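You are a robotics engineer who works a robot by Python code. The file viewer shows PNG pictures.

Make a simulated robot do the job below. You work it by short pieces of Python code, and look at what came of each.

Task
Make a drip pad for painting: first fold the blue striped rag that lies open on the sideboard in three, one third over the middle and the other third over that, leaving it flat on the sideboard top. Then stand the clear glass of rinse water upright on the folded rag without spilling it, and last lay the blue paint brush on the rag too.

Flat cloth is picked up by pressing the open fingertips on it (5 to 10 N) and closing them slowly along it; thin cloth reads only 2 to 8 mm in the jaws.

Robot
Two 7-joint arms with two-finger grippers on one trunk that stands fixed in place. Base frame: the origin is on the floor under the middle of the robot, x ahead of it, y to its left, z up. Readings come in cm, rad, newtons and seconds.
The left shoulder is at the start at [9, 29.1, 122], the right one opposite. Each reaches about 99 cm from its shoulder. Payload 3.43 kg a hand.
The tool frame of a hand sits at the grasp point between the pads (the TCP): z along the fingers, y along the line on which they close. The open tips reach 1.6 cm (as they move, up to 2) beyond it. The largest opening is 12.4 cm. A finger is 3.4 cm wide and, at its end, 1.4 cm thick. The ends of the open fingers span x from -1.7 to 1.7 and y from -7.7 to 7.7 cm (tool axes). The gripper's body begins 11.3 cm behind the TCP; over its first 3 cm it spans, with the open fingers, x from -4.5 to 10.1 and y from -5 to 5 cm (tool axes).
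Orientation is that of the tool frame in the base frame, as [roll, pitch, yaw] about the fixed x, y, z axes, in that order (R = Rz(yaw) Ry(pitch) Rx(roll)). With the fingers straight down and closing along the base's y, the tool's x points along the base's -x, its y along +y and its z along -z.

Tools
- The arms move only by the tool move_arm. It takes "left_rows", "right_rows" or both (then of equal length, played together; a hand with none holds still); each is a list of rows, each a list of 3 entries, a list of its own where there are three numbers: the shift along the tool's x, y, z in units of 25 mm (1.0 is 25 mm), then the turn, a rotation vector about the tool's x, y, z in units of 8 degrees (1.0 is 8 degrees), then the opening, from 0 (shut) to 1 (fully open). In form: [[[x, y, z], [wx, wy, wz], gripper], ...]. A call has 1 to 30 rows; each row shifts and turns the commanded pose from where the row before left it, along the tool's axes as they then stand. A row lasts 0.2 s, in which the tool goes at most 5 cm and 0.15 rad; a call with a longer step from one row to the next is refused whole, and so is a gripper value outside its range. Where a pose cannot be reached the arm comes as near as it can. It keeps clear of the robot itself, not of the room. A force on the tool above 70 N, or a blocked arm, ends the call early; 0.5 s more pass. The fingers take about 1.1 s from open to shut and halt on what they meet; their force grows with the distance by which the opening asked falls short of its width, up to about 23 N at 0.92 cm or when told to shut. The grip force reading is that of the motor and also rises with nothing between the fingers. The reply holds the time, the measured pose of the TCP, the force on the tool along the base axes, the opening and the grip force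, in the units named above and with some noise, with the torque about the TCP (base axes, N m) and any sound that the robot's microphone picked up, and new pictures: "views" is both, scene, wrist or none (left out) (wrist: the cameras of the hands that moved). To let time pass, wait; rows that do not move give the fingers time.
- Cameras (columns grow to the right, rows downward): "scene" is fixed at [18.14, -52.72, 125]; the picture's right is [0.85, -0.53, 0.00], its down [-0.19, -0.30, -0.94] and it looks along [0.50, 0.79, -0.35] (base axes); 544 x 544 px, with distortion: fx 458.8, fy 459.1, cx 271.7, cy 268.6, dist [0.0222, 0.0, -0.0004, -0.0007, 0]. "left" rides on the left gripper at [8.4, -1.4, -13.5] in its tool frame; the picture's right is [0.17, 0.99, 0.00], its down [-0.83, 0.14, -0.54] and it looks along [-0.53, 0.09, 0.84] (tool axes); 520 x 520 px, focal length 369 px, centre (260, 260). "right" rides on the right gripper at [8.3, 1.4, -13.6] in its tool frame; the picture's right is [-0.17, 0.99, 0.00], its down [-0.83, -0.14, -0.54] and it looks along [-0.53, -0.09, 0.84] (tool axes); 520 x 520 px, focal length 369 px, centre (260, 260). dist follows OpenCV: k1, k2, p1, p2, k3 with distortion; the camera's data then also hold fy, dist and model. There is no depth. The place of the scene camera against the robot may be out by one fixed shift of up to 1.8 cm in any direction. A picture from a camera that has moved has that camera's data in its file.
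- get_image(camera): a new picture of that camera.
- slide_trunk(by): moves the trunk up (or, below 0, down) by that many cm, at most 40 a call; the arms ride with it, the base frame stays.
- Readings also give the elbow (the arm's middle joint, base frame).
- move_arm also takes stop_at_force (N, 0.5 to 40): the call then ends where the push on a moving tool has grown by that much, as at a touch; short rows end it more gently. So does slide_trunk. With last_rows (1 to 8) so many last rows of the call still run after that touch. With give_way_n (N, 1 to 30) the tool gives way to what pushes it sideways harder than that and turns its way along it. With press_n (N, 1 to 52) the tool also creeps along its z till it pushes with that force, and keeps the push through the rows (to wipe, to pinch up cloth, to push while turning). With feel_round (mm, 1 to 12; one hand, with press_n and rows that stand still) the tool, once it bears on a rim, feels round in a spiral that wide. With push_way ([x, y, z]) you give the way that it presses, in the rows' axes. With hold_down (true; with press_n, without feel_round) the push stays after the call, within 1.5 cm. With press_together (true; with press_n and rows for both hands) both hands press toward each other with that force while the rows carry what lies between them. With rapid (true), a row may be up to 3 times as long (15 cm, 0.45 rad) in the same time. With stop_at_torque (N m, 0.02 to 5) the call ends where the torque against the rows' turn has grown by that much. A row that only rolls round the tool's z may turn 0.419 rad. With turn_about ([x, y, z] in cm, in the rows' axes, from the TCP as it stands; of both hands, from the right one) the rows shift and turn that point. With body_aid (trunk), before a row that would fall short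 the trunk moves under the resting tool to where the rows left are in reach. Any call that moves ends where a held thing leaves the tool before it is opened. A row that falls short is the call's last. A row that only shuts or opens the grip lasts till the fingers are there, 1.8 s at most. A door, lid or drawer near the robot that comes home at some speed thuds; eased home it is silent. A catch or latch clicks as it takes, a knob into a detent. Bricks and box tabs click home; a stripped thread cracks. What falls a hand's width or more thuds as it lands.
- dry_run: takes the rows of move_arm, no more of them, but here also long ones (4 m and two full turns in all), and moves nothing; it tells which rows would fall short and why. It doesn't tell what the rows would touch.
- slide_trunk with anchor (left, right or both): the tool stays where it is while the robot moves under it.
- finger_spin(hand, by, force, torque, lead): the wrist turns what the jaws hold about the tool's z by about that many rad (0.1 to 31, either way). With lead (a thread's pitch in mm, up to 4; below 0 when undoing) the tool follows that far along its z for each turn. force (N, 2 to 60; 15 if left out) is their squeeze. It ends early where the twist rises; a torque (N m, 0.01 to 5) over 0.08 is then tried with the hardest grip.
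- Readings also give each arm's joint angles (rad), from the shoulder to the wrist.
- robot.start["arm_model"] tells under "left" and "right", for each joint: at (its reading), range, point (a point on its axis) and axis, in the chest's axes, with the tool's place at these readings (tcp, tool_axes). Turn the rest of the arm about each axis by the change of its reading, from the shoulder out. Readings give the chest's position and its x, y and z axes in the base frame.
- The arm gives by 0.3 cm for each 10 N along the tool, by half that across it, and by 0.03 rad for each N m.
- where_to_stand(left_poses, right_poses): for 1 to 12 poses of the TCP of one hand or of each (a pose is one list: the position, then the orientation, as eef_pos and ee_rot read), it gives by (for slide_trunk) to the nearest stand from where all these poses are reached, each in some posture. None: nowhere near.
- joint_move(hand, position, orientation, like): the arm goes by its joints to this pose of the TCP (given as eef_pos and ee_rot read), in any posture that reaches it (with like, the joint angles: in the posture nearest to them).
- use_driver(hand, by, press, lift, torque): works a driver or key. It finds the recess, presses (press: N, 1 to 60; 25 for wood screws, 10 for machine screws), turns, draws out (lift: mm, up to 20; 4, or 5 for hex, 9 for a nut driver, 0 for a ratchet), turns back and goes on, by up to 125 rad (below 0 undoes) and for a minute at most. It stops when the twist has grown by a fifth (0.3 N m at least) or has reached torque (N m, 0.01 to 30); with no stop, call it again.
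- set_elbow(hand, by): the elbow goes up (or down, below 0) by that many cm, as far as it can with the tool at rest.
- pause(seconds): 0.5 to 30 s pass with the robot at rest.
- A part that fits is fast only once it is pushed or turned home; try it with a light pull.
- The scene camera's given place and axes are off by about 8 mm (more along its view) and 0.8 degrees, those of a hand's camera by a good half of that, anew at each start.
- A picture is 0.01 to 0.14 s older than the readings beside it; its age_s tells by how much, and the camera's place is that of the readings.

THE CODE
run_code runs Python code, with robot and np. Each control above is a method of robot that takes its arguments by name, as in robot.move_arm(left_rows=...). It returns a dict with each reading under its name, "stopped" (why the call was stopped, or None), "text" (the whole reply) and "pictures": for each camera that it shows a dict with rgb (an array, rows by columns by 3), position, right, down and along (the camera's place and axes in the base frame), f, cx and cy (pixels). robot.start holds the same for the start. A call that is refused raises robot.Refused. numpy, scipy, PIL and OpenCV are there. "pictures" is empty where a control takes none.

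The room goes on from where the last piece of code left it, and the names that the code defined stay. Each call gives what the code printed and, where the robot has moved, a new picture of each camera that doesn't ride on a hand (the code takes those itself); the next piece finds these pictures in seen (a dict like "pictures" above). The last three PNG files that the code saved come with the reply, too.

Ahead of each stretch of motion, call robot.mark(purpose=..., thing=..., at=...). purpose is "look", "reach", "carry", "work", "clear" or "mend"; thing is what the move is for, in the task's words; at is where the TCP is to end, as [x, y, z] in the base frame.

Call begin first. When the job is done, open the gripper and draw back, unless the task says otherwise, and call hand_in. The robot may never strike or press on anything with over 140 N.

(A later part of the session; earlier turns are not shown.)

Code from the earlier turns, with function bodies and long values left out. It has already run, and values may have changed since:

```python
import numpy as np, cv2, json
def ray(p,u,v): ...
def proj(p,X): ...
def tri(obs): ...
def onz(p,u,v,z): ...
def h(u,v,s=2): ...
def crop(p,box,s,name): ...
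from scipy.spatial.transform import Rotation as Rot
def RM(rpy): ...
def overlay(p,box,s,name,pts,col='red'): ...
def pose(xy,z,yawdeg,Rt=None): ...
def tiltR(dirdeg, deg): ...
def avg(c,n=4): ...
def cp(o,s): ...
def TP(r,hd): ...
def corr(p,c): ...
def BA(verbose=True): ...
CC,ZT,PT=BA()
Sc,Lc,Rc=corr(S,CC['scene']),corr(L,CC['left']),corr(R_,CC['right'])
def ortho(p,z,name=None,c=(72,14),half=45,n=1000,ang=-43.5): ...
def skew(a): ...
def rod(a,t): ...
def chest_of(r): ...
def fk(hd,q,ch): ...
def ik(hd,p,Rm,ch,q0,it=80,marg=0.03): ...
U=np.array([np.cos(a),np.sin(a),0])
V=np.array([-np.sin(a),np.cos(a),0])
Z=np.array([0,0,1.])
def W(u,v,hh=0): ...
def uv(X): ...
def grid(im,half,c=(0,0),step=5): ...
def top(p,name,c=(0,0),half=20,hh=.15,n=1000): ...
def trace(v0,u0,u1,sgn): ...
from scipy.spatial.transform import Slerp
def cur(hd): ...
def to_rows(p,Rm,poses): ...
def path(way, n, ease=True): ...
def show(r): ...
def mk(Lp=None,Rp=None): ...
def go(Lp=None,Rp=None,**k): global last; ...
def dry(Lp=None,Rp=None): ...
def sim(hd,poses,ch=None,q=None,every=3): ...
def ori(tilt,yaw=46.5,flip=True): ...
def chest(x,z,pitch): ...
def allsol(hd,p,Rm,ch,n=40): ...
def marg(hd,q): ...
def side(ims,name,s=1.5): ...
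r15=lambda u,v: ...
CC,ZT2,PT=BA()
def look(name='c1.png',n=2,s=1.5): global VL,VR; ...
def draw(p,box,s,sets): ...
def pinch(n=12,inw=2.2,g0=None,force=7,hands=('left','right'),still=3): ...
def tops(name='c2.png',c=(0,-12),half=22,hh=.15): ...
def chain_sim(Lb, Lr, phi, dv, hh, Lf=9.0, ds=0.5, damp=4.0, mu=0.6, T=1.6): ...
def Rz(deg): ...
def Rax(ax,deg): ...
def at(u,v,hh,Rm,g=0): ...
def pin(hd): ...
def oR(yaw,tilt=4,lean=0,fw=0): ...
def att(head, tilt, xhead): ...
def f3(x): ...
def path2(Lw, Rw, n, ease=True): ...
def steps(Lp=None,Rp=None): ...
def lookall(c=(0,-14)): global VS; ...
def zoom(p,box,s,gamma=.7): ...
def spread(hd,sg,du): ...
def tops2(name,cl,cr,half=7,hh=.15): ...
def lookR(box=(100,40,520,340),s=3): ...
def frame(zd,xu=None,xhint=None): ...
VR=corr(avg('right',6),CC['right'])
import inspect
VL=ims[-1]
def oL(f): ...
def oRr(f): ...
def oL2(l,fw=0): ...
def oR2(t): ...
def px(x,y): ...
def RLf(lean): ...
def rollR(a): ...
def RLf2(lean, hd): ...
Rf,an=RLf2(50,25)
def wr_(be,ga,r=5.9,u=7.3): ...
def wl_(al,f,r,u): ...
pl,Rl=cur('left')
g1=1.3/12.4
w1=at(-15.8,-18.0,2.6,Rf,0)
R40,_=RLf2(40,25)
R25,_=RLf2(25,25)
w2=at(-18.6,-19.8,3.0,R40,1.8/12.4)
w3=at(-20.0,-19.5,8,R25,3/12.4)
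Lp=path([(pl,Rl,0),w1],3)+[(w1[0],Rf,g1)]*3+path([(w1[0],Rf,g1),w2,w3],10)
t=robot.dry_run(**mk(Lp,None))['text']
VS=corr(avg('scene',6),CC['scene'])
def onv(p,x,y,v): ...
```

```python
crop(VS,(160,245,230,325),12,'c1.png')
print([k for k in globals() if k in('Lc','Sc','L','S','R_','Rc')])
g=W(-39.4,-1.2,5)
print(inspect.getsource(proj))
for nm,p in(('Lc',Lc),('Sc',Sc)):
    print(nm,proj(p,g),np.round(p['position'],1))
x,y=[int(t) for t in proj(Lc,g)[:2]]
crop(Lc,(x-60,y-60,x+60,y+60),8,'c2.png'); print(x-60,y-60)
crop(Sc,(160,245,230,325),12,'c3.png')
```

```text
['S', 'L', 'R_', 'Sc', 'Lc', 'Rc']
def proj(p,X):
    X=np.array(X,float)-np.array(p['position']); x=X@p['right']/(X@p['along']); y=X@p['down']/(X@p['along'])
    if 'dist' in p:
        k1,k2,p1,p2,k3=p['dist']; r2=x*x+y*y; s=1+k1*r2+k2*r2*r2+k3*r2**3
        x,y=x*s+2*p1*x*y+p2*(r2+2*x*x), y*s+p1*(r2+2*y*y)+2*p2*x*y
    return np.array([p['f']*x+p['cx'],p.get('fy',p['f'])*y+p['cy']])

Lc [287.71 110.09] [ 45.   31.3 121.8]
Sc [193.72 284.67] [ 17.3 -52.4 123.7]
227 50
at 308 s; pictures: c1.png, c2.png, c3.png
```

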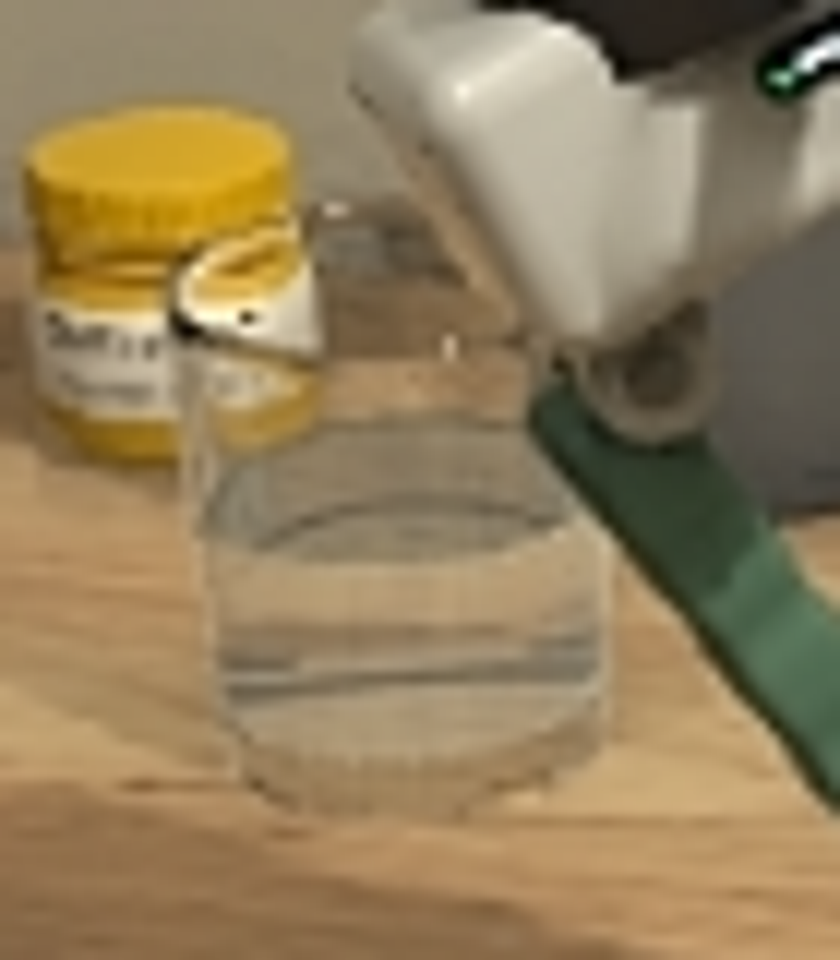

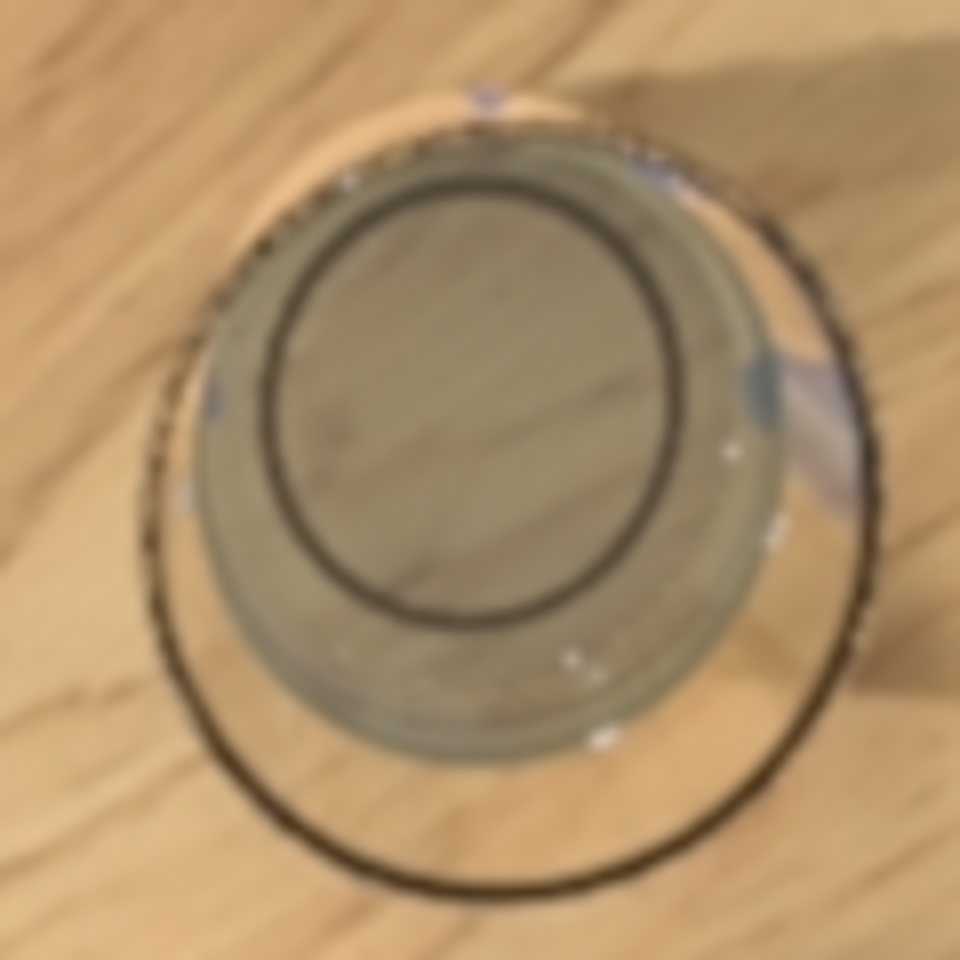

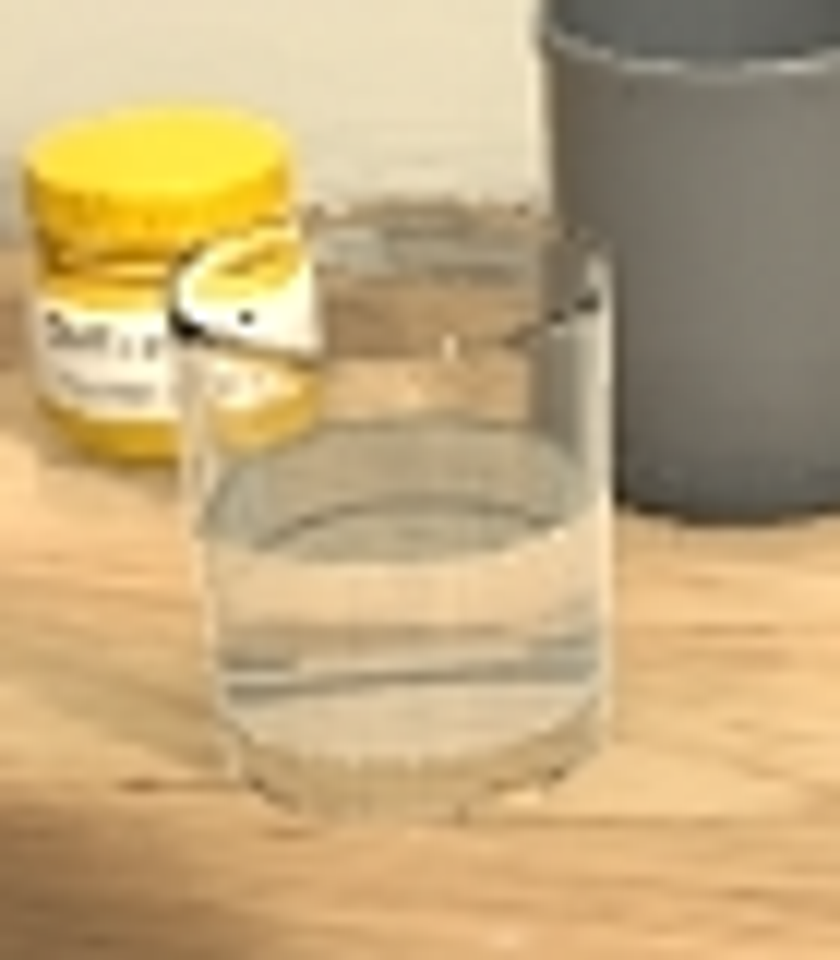

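```python
from scipy.optimize import least_squares
rimL=[(140,520),(880,500),(510,905),(510,118),(250,800),(770,790),(245,255),(780,225)]
rimL=[(227+x/8-.5,50+y/8-.5) for x,y in rimL]
rimS=[(170,300),(612,265),(390,365),(410,200),(240,350),(540,340)]
rimS=[(160+x/12-.5,245+y/12-.5) for x,y in rimS]
def res(q):
    out=[]
    for p,pts,w in((Lc,rimL,1),(Sc,rimS,.6)):
        th=np.linspace(0,2*np.pi,720); C=np.array([proj(p,W(q[0]+q[3]*np.cos(t),q[1]+q[3]*np.sin(t),q[2])) for t in th[::2]])
        for a in pts: out.append(w*np.min(np.linalg.norm(C-np.array(a),axis=1)))
    return out
r=least_squares(res,[-39.4,-1.2,9.5,3.9],diff_step=1e-3); print(r.x,np.round(r.fun,2)); GQ=r.x
print(W(*GQ[:3]))
# base
for x,y in[(225,740),(610,715),(410,822)]:
    P=uv(onz(Sc,160+x/12,245+y/12,ZT)); print(P,np.hypot(*(P[:2]-GQ[:2])))
print('water centre',[ (hh,np.round((proj(Sc,W(GQ[0],GQ[1],hh))-[160,245])*12)) for hh in(0,4,5,6,GQ[2])])
for nm,b in(('cup',(62.4,44.1)),('yellow',(52.7,51.2)),('red',(33,39)),('bottle',(71,37)),('peanut',(46,57))): print(nm,uv(np.array([*b,ZT])))
```

```text
[-39.51  -1.36   8.94   3.96] [0.04 0.75 0.31 0.45 0.21 0.63 0.32 0.44 0.3  0.01 0.17 0.3  0.07 0.28]
[51.21 34.91 88.78]
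[-42.64  -2.55   0.  ] 3.355034650510238
[-36.11   0.     0.  ] 3.6555350525343386
[-38.12  -5.     0.  ] 3.8981023838433475
water centre [(0, array([411., 729.])), (4, array([399., 530.])), (5, array([396., 479.])), (6, array([393., 428.])), (np.float64(8.944781061317775), array([384., 275.]))]
cup [-37.71  13.01   0.  ]
yellow [-49.64  11.49   0.  ]
red [-55.53 -10.92   0.  ]
bottle [-26.59  13.78   0.  ]
peanut [-58.49  11.08   0.  ]
at 308 s; pictures: none, as the robot has not moved
```

```python
pl,Rl=cur('left'); pr,Rr=cur('right')
def vert(hd): return att(0,0,hd)
RG=vert(-100); GO=11/12.4
Rm_=Slerp([0,1],Rot.from_matrix([Rl,RG]))
Lw=[(pl,Rl,3/12.4),(W(-27,-13,14),Rm_(.5).as_matrix(),7/12.4),(W(-39.5,-1.35,14.5),RG,GO)]
RP=ori(31,flip=True); GP=5/12.4
Rw=[(pr,Rr,2/12.4),(W(7.3,-23,8),ori(72,flip=True),3.5/12.4),(W(6.5,-18.6,7),RP,GP)]
Lp,Rp=path2(Lw,Rw,15); print(steps(Lp,Rp))
dry(Lp+[(W(-39.5,-1.35,6.3),RG,GO),(W(-39.5,-1.35,10),RG,GO),(W(-26,-9,10),vert(-115),GO),(W(-12.4,-15.1,9),vert(-130),GO),(W(-12.4,-15.1,6.8),vert(-130),GO),(W(-12.4,-15.1,13),vert(-130),GO),(W(-24.5,-10,10),vert(-146),GO),(W(-24.5,-10,2),vert(-146),GO),(W(-22,-10,14),vert(-120),GO),(W(-8,-13,14),vert(-60),GO),(W(1,-15.4,3),vert(-29),GO)],None)
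dry(Lp,Rp)
```

```text
[(1.98, 0.041), (0.81, 0.11)]
left hand would fall short: row 15, 26 (row 15: joint 1, 5 at its end (1 is at the shoulder); short by 0.4 cm and 0.0 rad; the last pose is in reach with the trunk moved by 10.0 cm; with body_aid the robot looks for a place from which the rows are in reach)
left hand would fall short: row 15 (row 15: joint 1, 5 at its end (1 is at the shoulder); short by 0.4 cm and 0.0 rad; another posture of the arm reaches the last pose; with body_aid the robot looks for a place from which the rows are in reach)
at 308 s; pictures: scene
```

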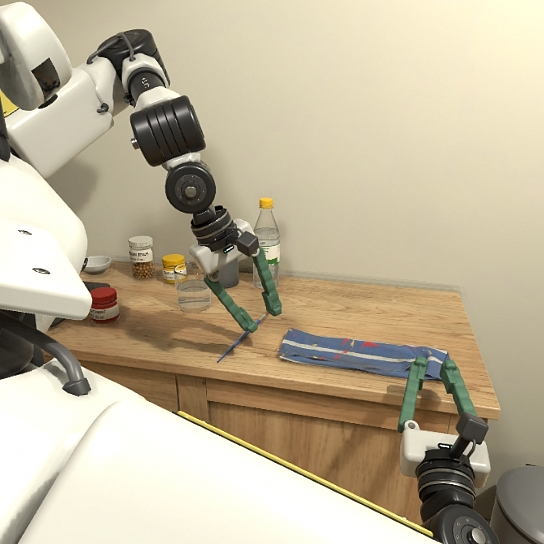

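```python
Lw=[(pl,Rl,3/12.4),(W(-27,-13,13.4),Rm_(.5).as_matrix(),7/12.4),(W(-39.5,-1.35,13.3),att(0,3,-100),GO)]
Lp,Rp=path2(Lw,Rw,15)
t=robot.dry_run(**mk(Lp,Rp))['text']; print(t,steps(Lp,Rp))
if t.startswith('every'):
    robot.mark(purpose='reach',thing='clear glass of rinse water',at=[float(x) for x in Lp[-1][0]])
    go(Lp,Rp)
    look('c1.png',3)
    VS=corr(avg('scene',3),CC['scene']); crop(VS,(150,230,500,420),4,'c2.png')
    tops2('c3.png',(-39.5,-1.35),(7,-15),half=8,hh=1.0)
```

```text
every row is in reach [(1.97, 0.041), (0.82, 0.112)]
left uvh [-39.78  -1.49  13.24] tilt v 2.1 u 2.4 F [0.2, 0.6, -0.6] w 11.07 gf 0.1 q [2.929, 0.906, -1.991, 2.145, -1.445, 0.375, -2.135] el [32.29, 57.54, 125.77]
right uvh [  6.46 -18.67   6.99] tilt v 31.0 u -0.3 F [0.3, 0.5, 0.7] w 5.22 gf 0.1 q [2.62, 0.44, -2.068, 1.658, -0.714, 0.094, -1.094] el [45.15, -43.0, 122.63]
t 311.3 stopped None chest [9.61, 0.03, 111.46] [-25.1, 34.0]
["left joints allow a turn about the tool's z of: [0.873, -5.061]", "right joints allow a turn about the tool's z of: [4.363, -2.094]"]
at 311 s; pictures: scene, c1.png, c2.png, c3.png
```

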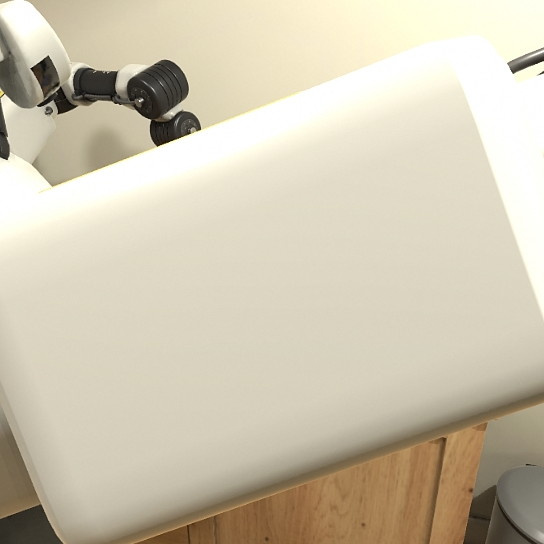

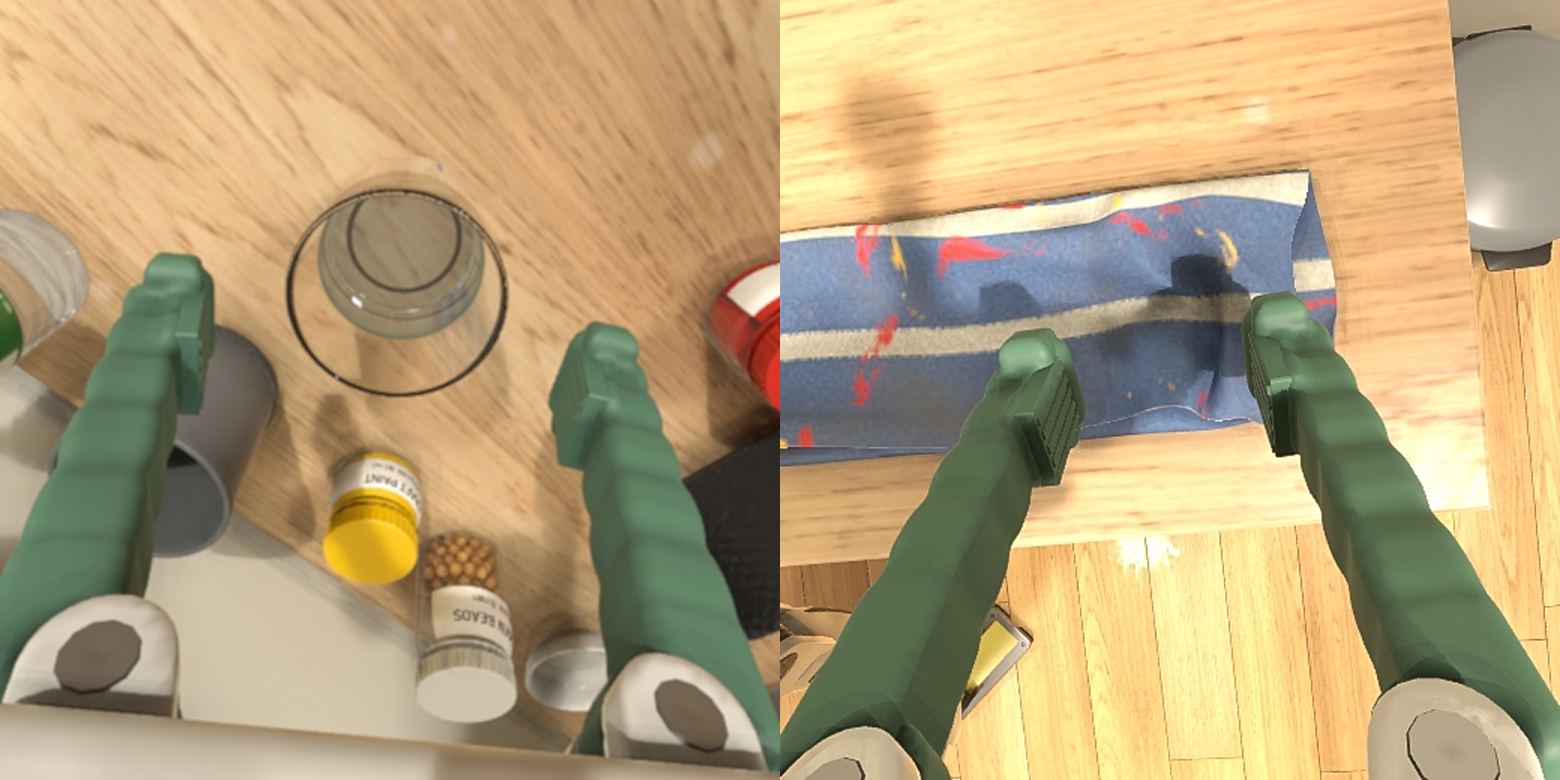

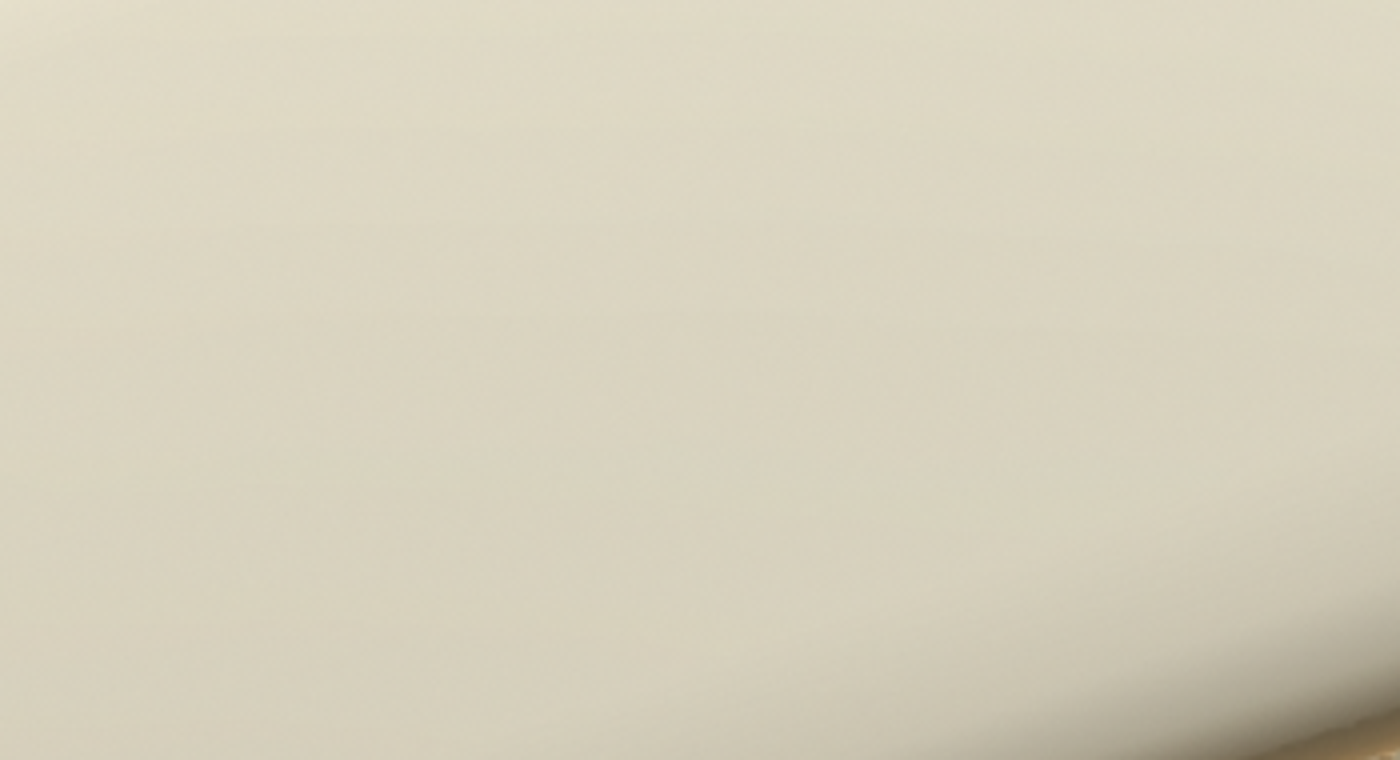

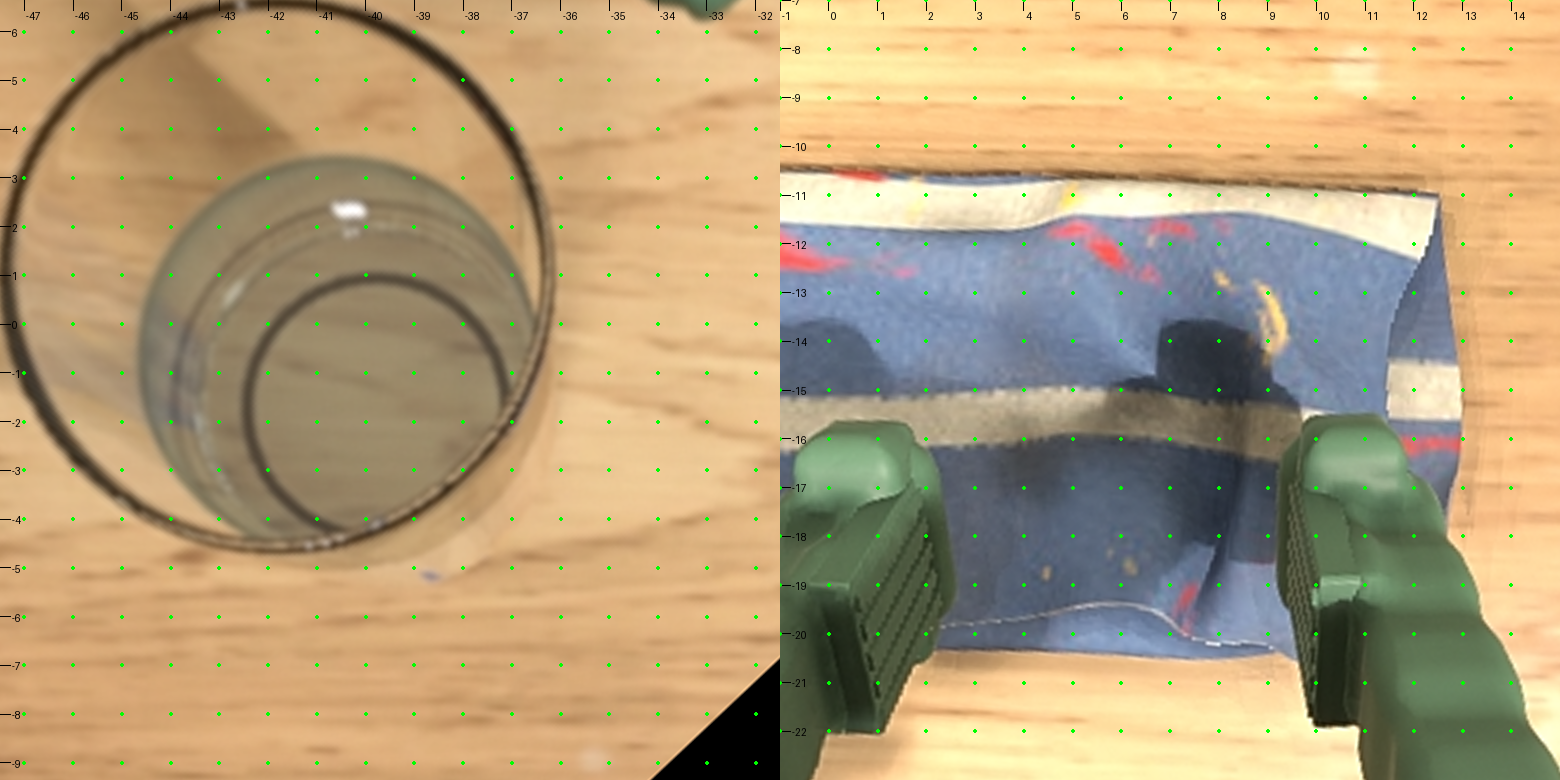

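```python
pr,Rr=cur('right'); GP=5.2/12.4
robot.mark(purpose='work',thing='blue striped rag',at=[float(x) for x in W(6.75,-18.1,2.8)])
go(None,path([(pr,Rr,GP),(W(6.1,-18.5,3.3),RP,GP)],5))
pr,Rr=cur('right'); n=5
Rp=[(pr,Rr,GP)]*4+[(pr+U*0.65*i/n,Rr,GP+1.3/12.4*i/n) for i in range(1,n+1)]+[(pr+U*0.65,Rr,GP+1.3/12.4)]
go(None,Rp,press_n=4.0)
look('c1.png',2)
tops2('c3.png',(-39.5,-1.35),(7,-15),half=8,hh=.7)
```

```text
left uvh [-39.76  -1.51  13.27] tilt v 2.1 u 2.4 F [-0.2, -0.5, -0.7] w 11.07 gf 0.1 q [2.929, 0.906, -1.991, 2.145, -1.445, 0.375, -2.135] el [32.29, 57.54, 125.77]
right uvh [  6.02 -18.46   3.35] tilt v 31.1 u 0.5 F [0.6, -0.1, -0.1] w 5.22 gf 0.1 q [2.555, 0.424, -2.08, 1.651, -0.684, 0.028, -1.107] el [46.05, -42.44, 120.24]
t 312.6 stopped None chest [9.61, 0.01, 111.46] [-25.1, 34.0]
["right joints allow a turn about the tool's z of: [4.363, -2.094]"]
left uvh [-39.8   -1.54  13.29] tilt v 2.1 u 2.4 F [-0.4, -0.1, -0.6] w 11.07 gf 0.1 q [2.929, 0.906, -1.991, 2.145, -1.445, 0.375, -2.135] el [32.29, 57.54, 125.77]
right uvh [  6.71 -17.94   2.78] tilt v 31.2 u 0.3 F [-1.4, -0.5, 4.6] w 6.46 gf 0.2 q [2.536, 0.419, -2.082, 1.616, -0.672, 0.038, -1.127] el [46.55, -42.31, 119.9]
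t 314.8 stopped None chest [9.65, 0.04, 111.39] [-25.1, 34.0]
["right joints allow a turn about the tool's z of: [4.538, -2.094]"]
at 315 s; pictures: scene, c1.png, c3.png
```

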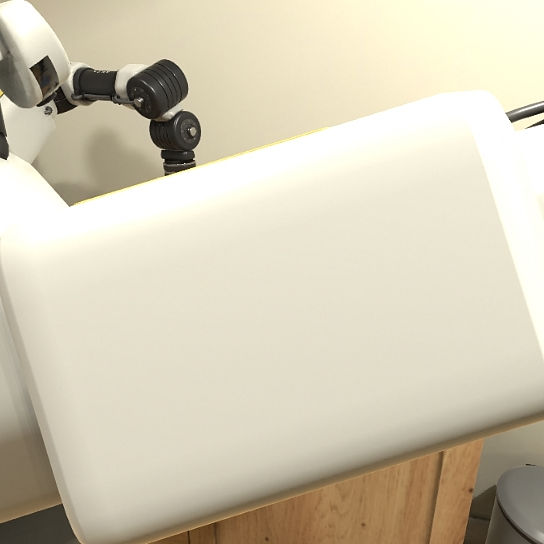

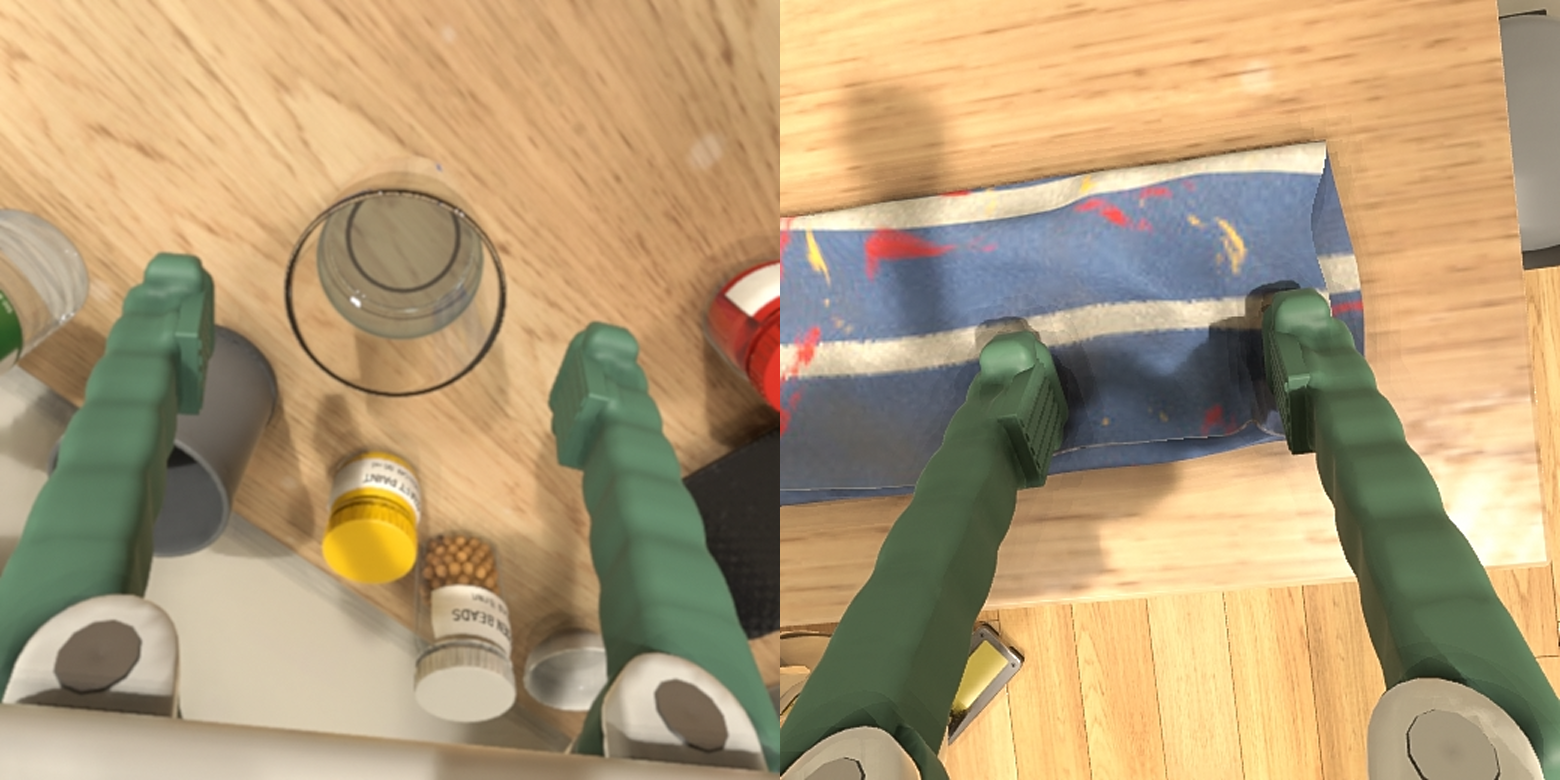

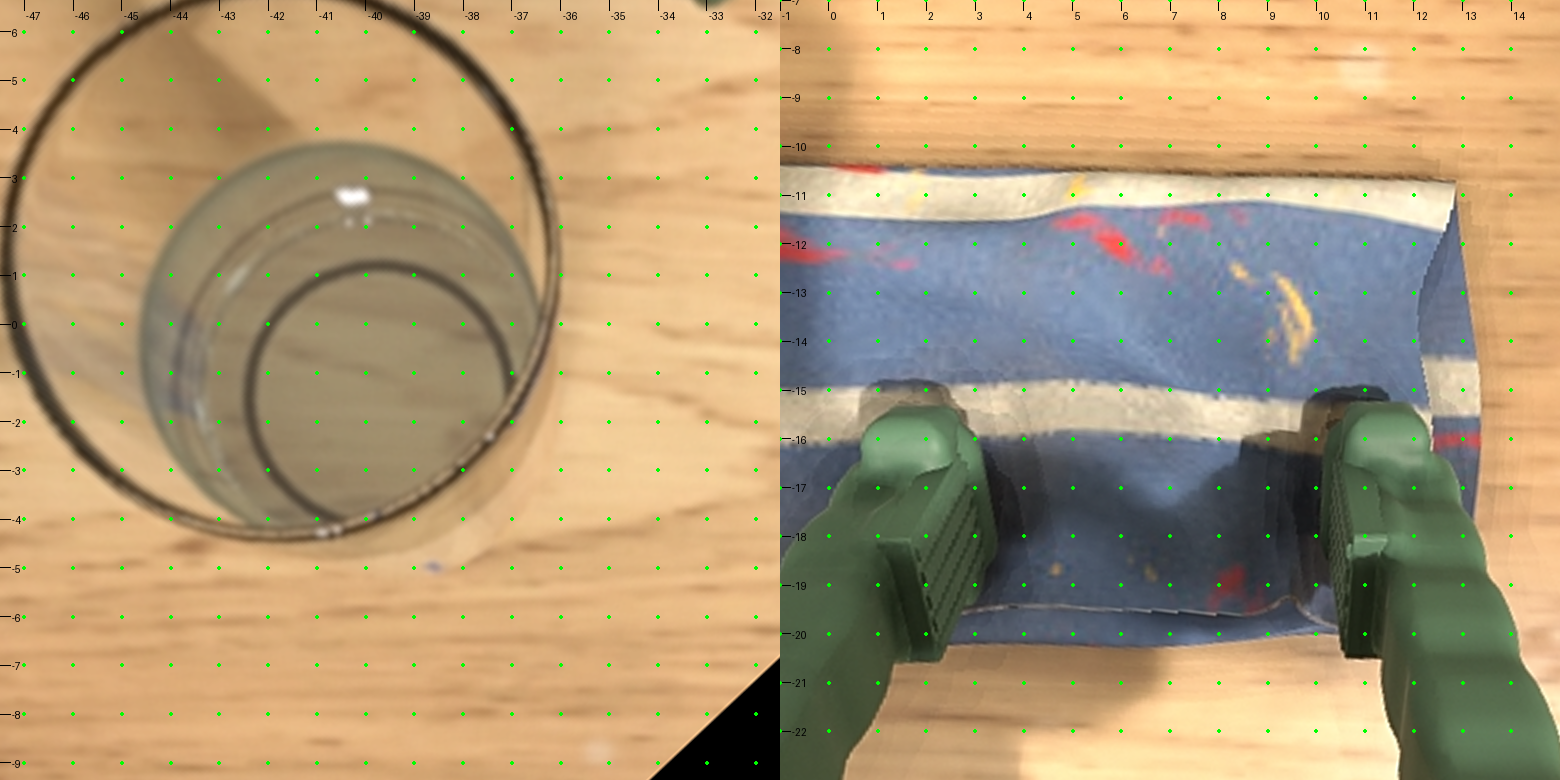

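```python
from scipy.ndimage import map_coordinates,gaussian_filter
def rimfit(p,q0,hh):
    g=gaussian_filter(p['rgb'].astype(float).mean(2),0.8); th=np.linspace(0,2*np.pi,120,endpoint=False)
    def cost(q):
        C=np.array([proj(p,W(q[0]+q[2]*np.cos(t),q[1]+q[2]*np.sin(t),hh)) for t in th])
        return map_coordinates(g,[C[:,1],C[:,0]],order=1).mean()
    best=min(((cost([q0[0]+a,q0[1]+b,r]),q0[0]+a,q0[1]+b,r) for a in np.arange(-.6,.61,.15) for b in np.arange(-.6,.61,.15) for r in(3.75,3.85,3.95)))
    from scipy.optimize import minimize
    return minimize(cost,best[1:],method='Nelder-Mead',options=dict(xatol=.005,fatol=.01,initial_simplex=np.array(best[1:])+np.r_[np.zeros((1,3)),np.eye(3)*.06])).x
print(rimfit(VL,GQ,8.9),rimfit(Lc,GQ,8.9))
pr,Rr=cur('right')
for yaw,tl,P in[(25,92,(13,-28,10)),(20,95,(12,-28,10)),(15,95,(11,-29,10))]:
    Rend=Rz(yaw)@ori(tl,flip=True); s_=Slerp([0,1],Rot.from_matrix([Rr,Rend]))
    Rw=[(pr,Rr,6.5/12.4),(pr+Z*3-V*.6,s_(.1).as_matrix(),6.5/12.4),(W(*P),Rend,1)]
    Rp=path(Rw,13); dry(None,Rp); print(steps(None,Rp)); sim('right',Rp,every=30)
```

```text
[-39.65  -1.6    3.86] [-39.5   -1.34   3.83]
every row is in reach
[(1.76, 0.11)]
right 12 [ 2.    0.95 -1.9   1.5   0.49  0.7  -1.67] err 0.00 0.000 elbow [ 35.07 -58.67 103.4 ]
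every row is in reach
[(1.76, 0.112)]
right 12 [ 1.97  0.97 -1.93  1.59  0.58  0.57 -1.7 ] err 0.00 0.000 elbow [ 34.33 -59.13 102.88]
every row is in reach
[(1.76, 0.11)]
right 12 [ 1.99  1.02 -1.98  1.72  0.6   0.42 -1.76] err 0.00 0.000 elbow [ 32.95 -60.28 103.5 ]
at 315 s; pictures: scene
```

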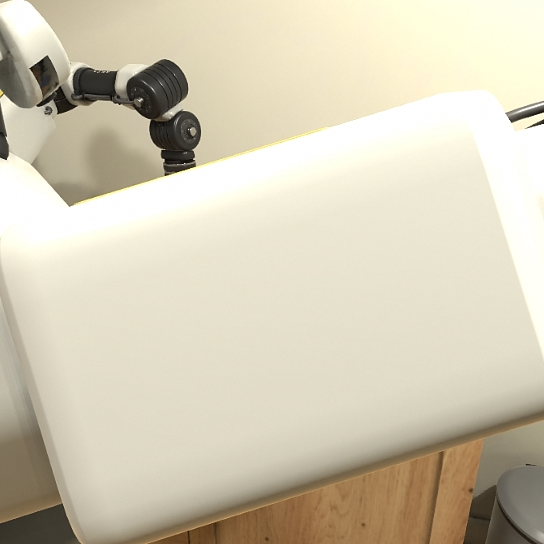

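```python
pl,Rl=cur('left')
Rend=Rz(15)@ori(100,flip=True); s_=Slerp([0,1],Rot.from_matrix([Rr,Rend]))
Rp=path([(pr,Rr,6.5/12.4),(pr+Z*3-V*.6,s_(.1).as_matrix(),6.5/12.4),(W(12,-27.5,9),Rend,1)],14)
GC=(-39.62,-1.55)
Lp=path([(pl,Rl,GO),(W(*GC,11),att(0,.7,-100),GO),(W(*GC,6.3),RG,GO)],14)
t=robot.dry_run(**mk(Lp,Rp))['text']; print(t,steps(Lp,Rp))
if t.startswith('every'):
    robot.mark(purpose='reach',thing='clear glass of rinse water',at=[float(x) for x in Lp[-1][0]])
    go(Lp,Rp)
    look('c1.png',3)
    VS=corr(avg('scene',4),CC['scene']); crop(VS,(150,230,500,420),4,'c2.png')
    print(rimfit(VL,GC,8.9))
    top(VS,'c3.png',c=(-2,-14),half=18,hh=.6)
```

```text
every row is in reach [(0.62, 0.011), (1.65, 0.11)]
left uvh [-39.5   -1.54   6.24] tilt v 0.5 u -0.0 F [-0.7, -0.3, -0.3] w 11.07 gf 0.0 q [2.8, 0.885, -2.051, 2.129, -1.365, 0.271, -2.128] el [34.64, 56.96, 122.91]
right uvh [ 11.97 -27.48   8.83] tilt v 100.1 u -14.8 F [-0.8, -0.2, 0.6] w 12.36 gf 0.0 q [1.892, 0.939, -1.93, 1.59, 0.721, 0.476, -1.724] el [34.67, -58.38, 100.25]
t 318.1 stopped None chest [9.75, 0.11, 111.19] [-25.1, 34.0]
["left joints allow a turn about the tool's z of: [0.873, -5.061]", "right joints allow a turn about the tool's z of: [5.76, -1.396]"]
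[-39.88  -1.51   3.99]
at 318 s; pictures: scene, c1.png, c2.png, c3.png
```

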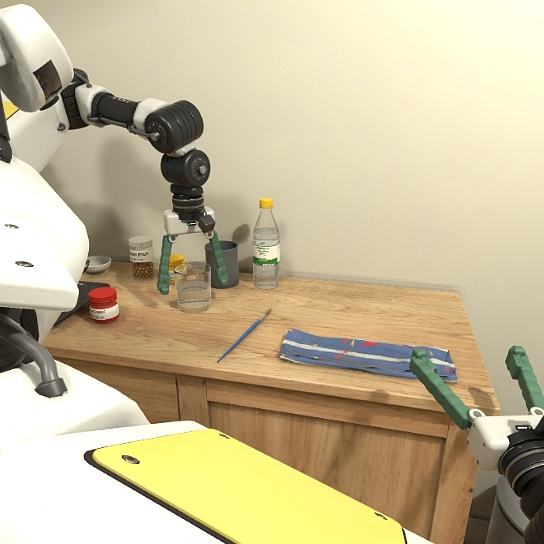

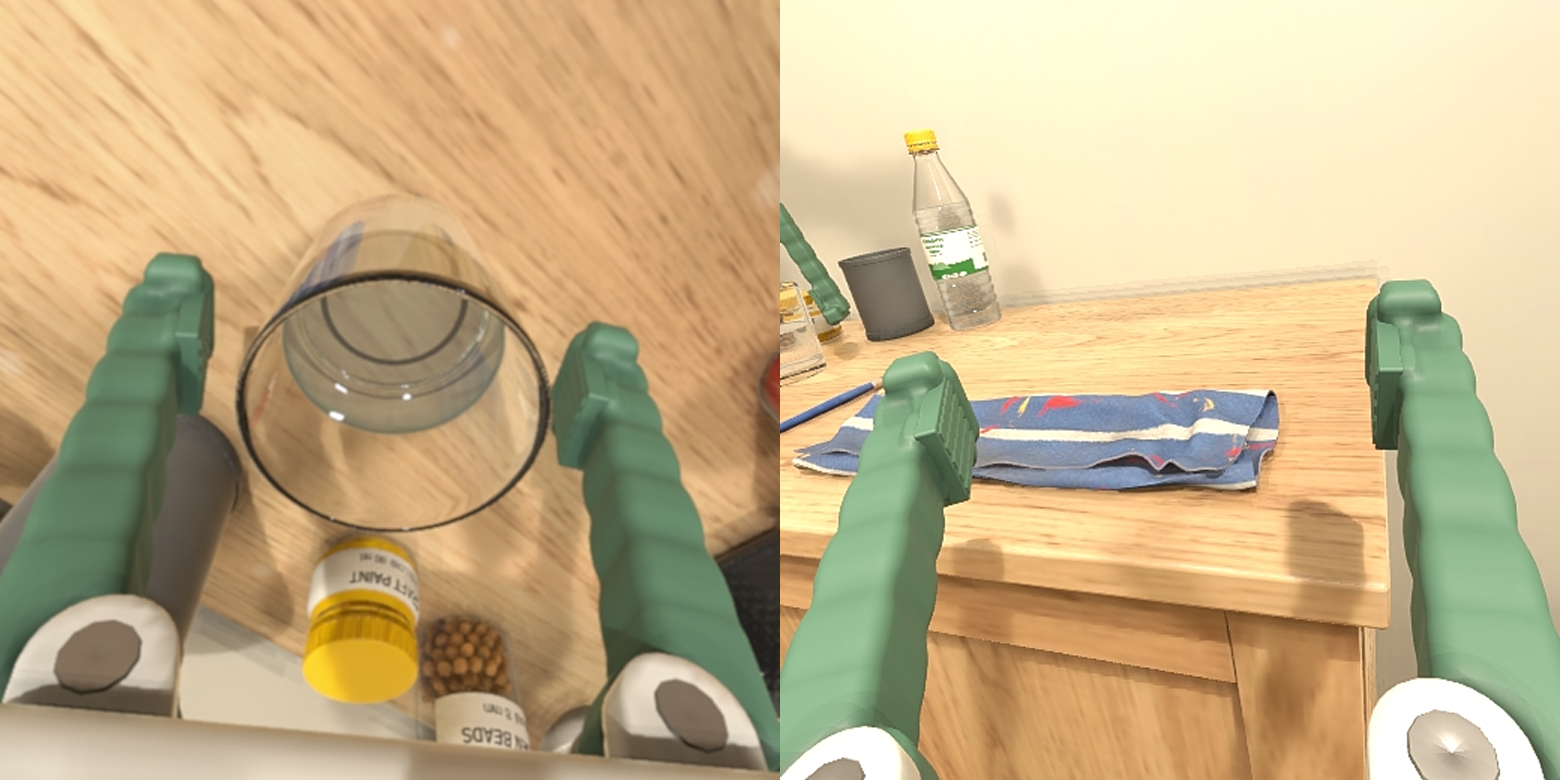

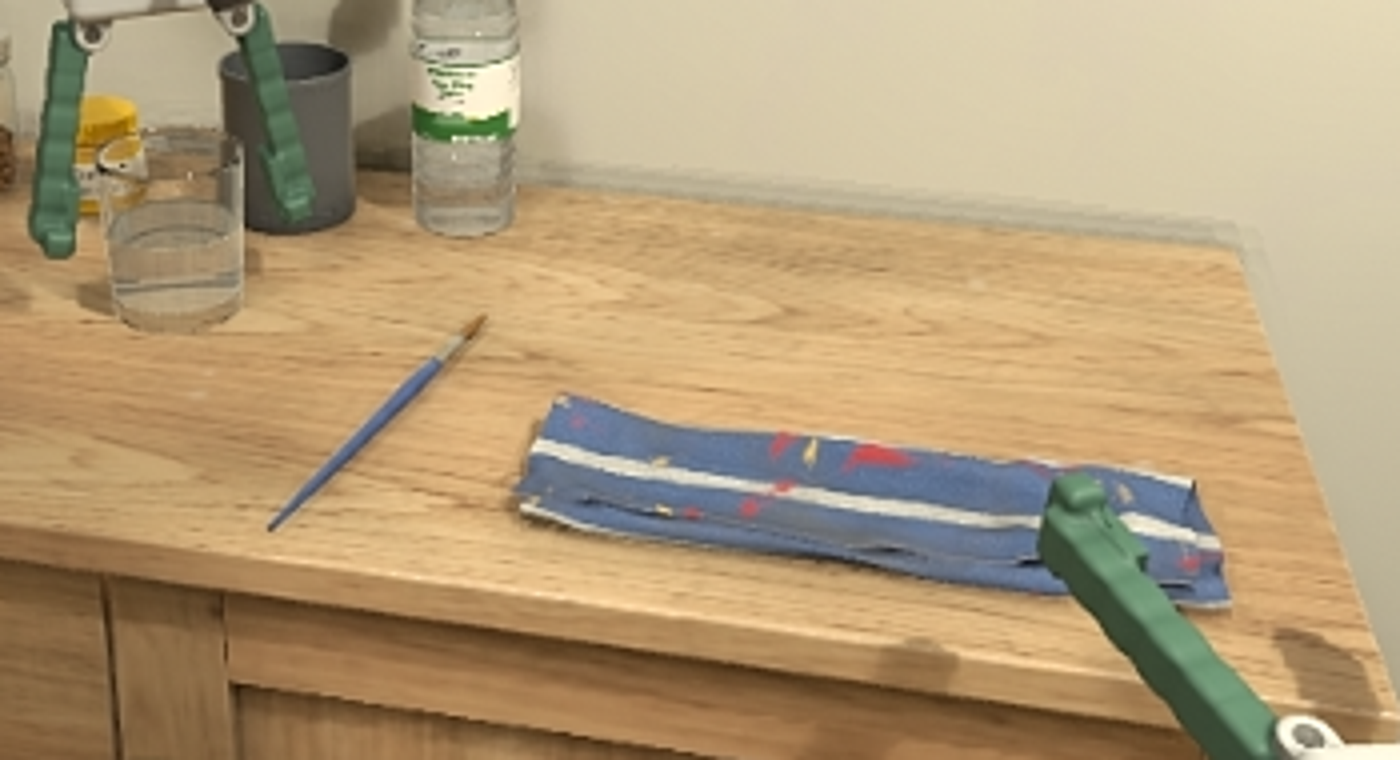

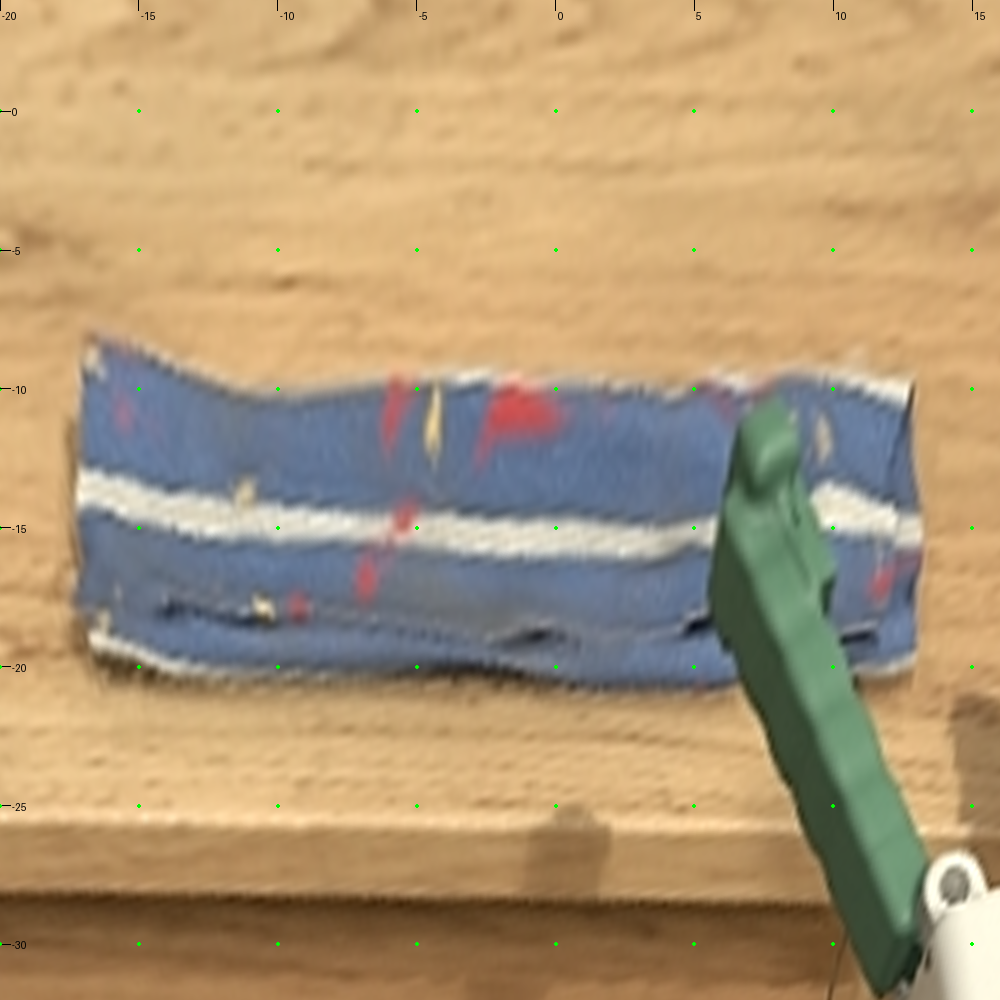

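```python
pl,Rl=cur('left')
tgt=W(-39.78,-1.55,6.25)
ws=[10.3,9.6,8.9,8.4,8.0,7.7,7.4,7.05,7.05,7.05]
Lp=[(pl+(tgt-pl)*min(1,(i+1)/3),RG,w/12.4) for i,w in enumerate(ws)]
robot.mark(purpose='reach',thing='clear glass of rinse water',at=[float(x) for x in tgt])
go(Lp,None)
look('c1.png',3)
VS=corr(avg('scene',4),CC['scene']); crop(VS,(150,230,250,330),9,'c2.png')
print(rimfit(VL,GC,8.9))
```

```text
left uvh [-39.86  -1.47   6.29] tilt v -0.0 u -0.3 F [0.2, 0.0, -0.4] w 8.09 gf 22.4 q [2.798, 0.892, -2.051, 2.124, -1.372, 0.281, -2.142] el [34.39, 57.05, 122.94]
right uvh [ 11.98 -27.47   8.82] tilt v 100.2 u -14.6 F [0.1, -0.5, -0.2] w 12.36 gf 0.1 q [1.892, 0.939, -1.929, 1.592, 0.721, 0.475, -1.724] el [34.5, -58.53, 100.52]
t 321.2 stopped None chest [9.77, 0.1, 111.19] [-25.1, 34.0]
["left joints allow a turn about the tool's z of: [0.873, -5.061]"]
[-40.03  -1.63   4.01]
at 321 s; pictures: scene, c1.png, c2.png
```

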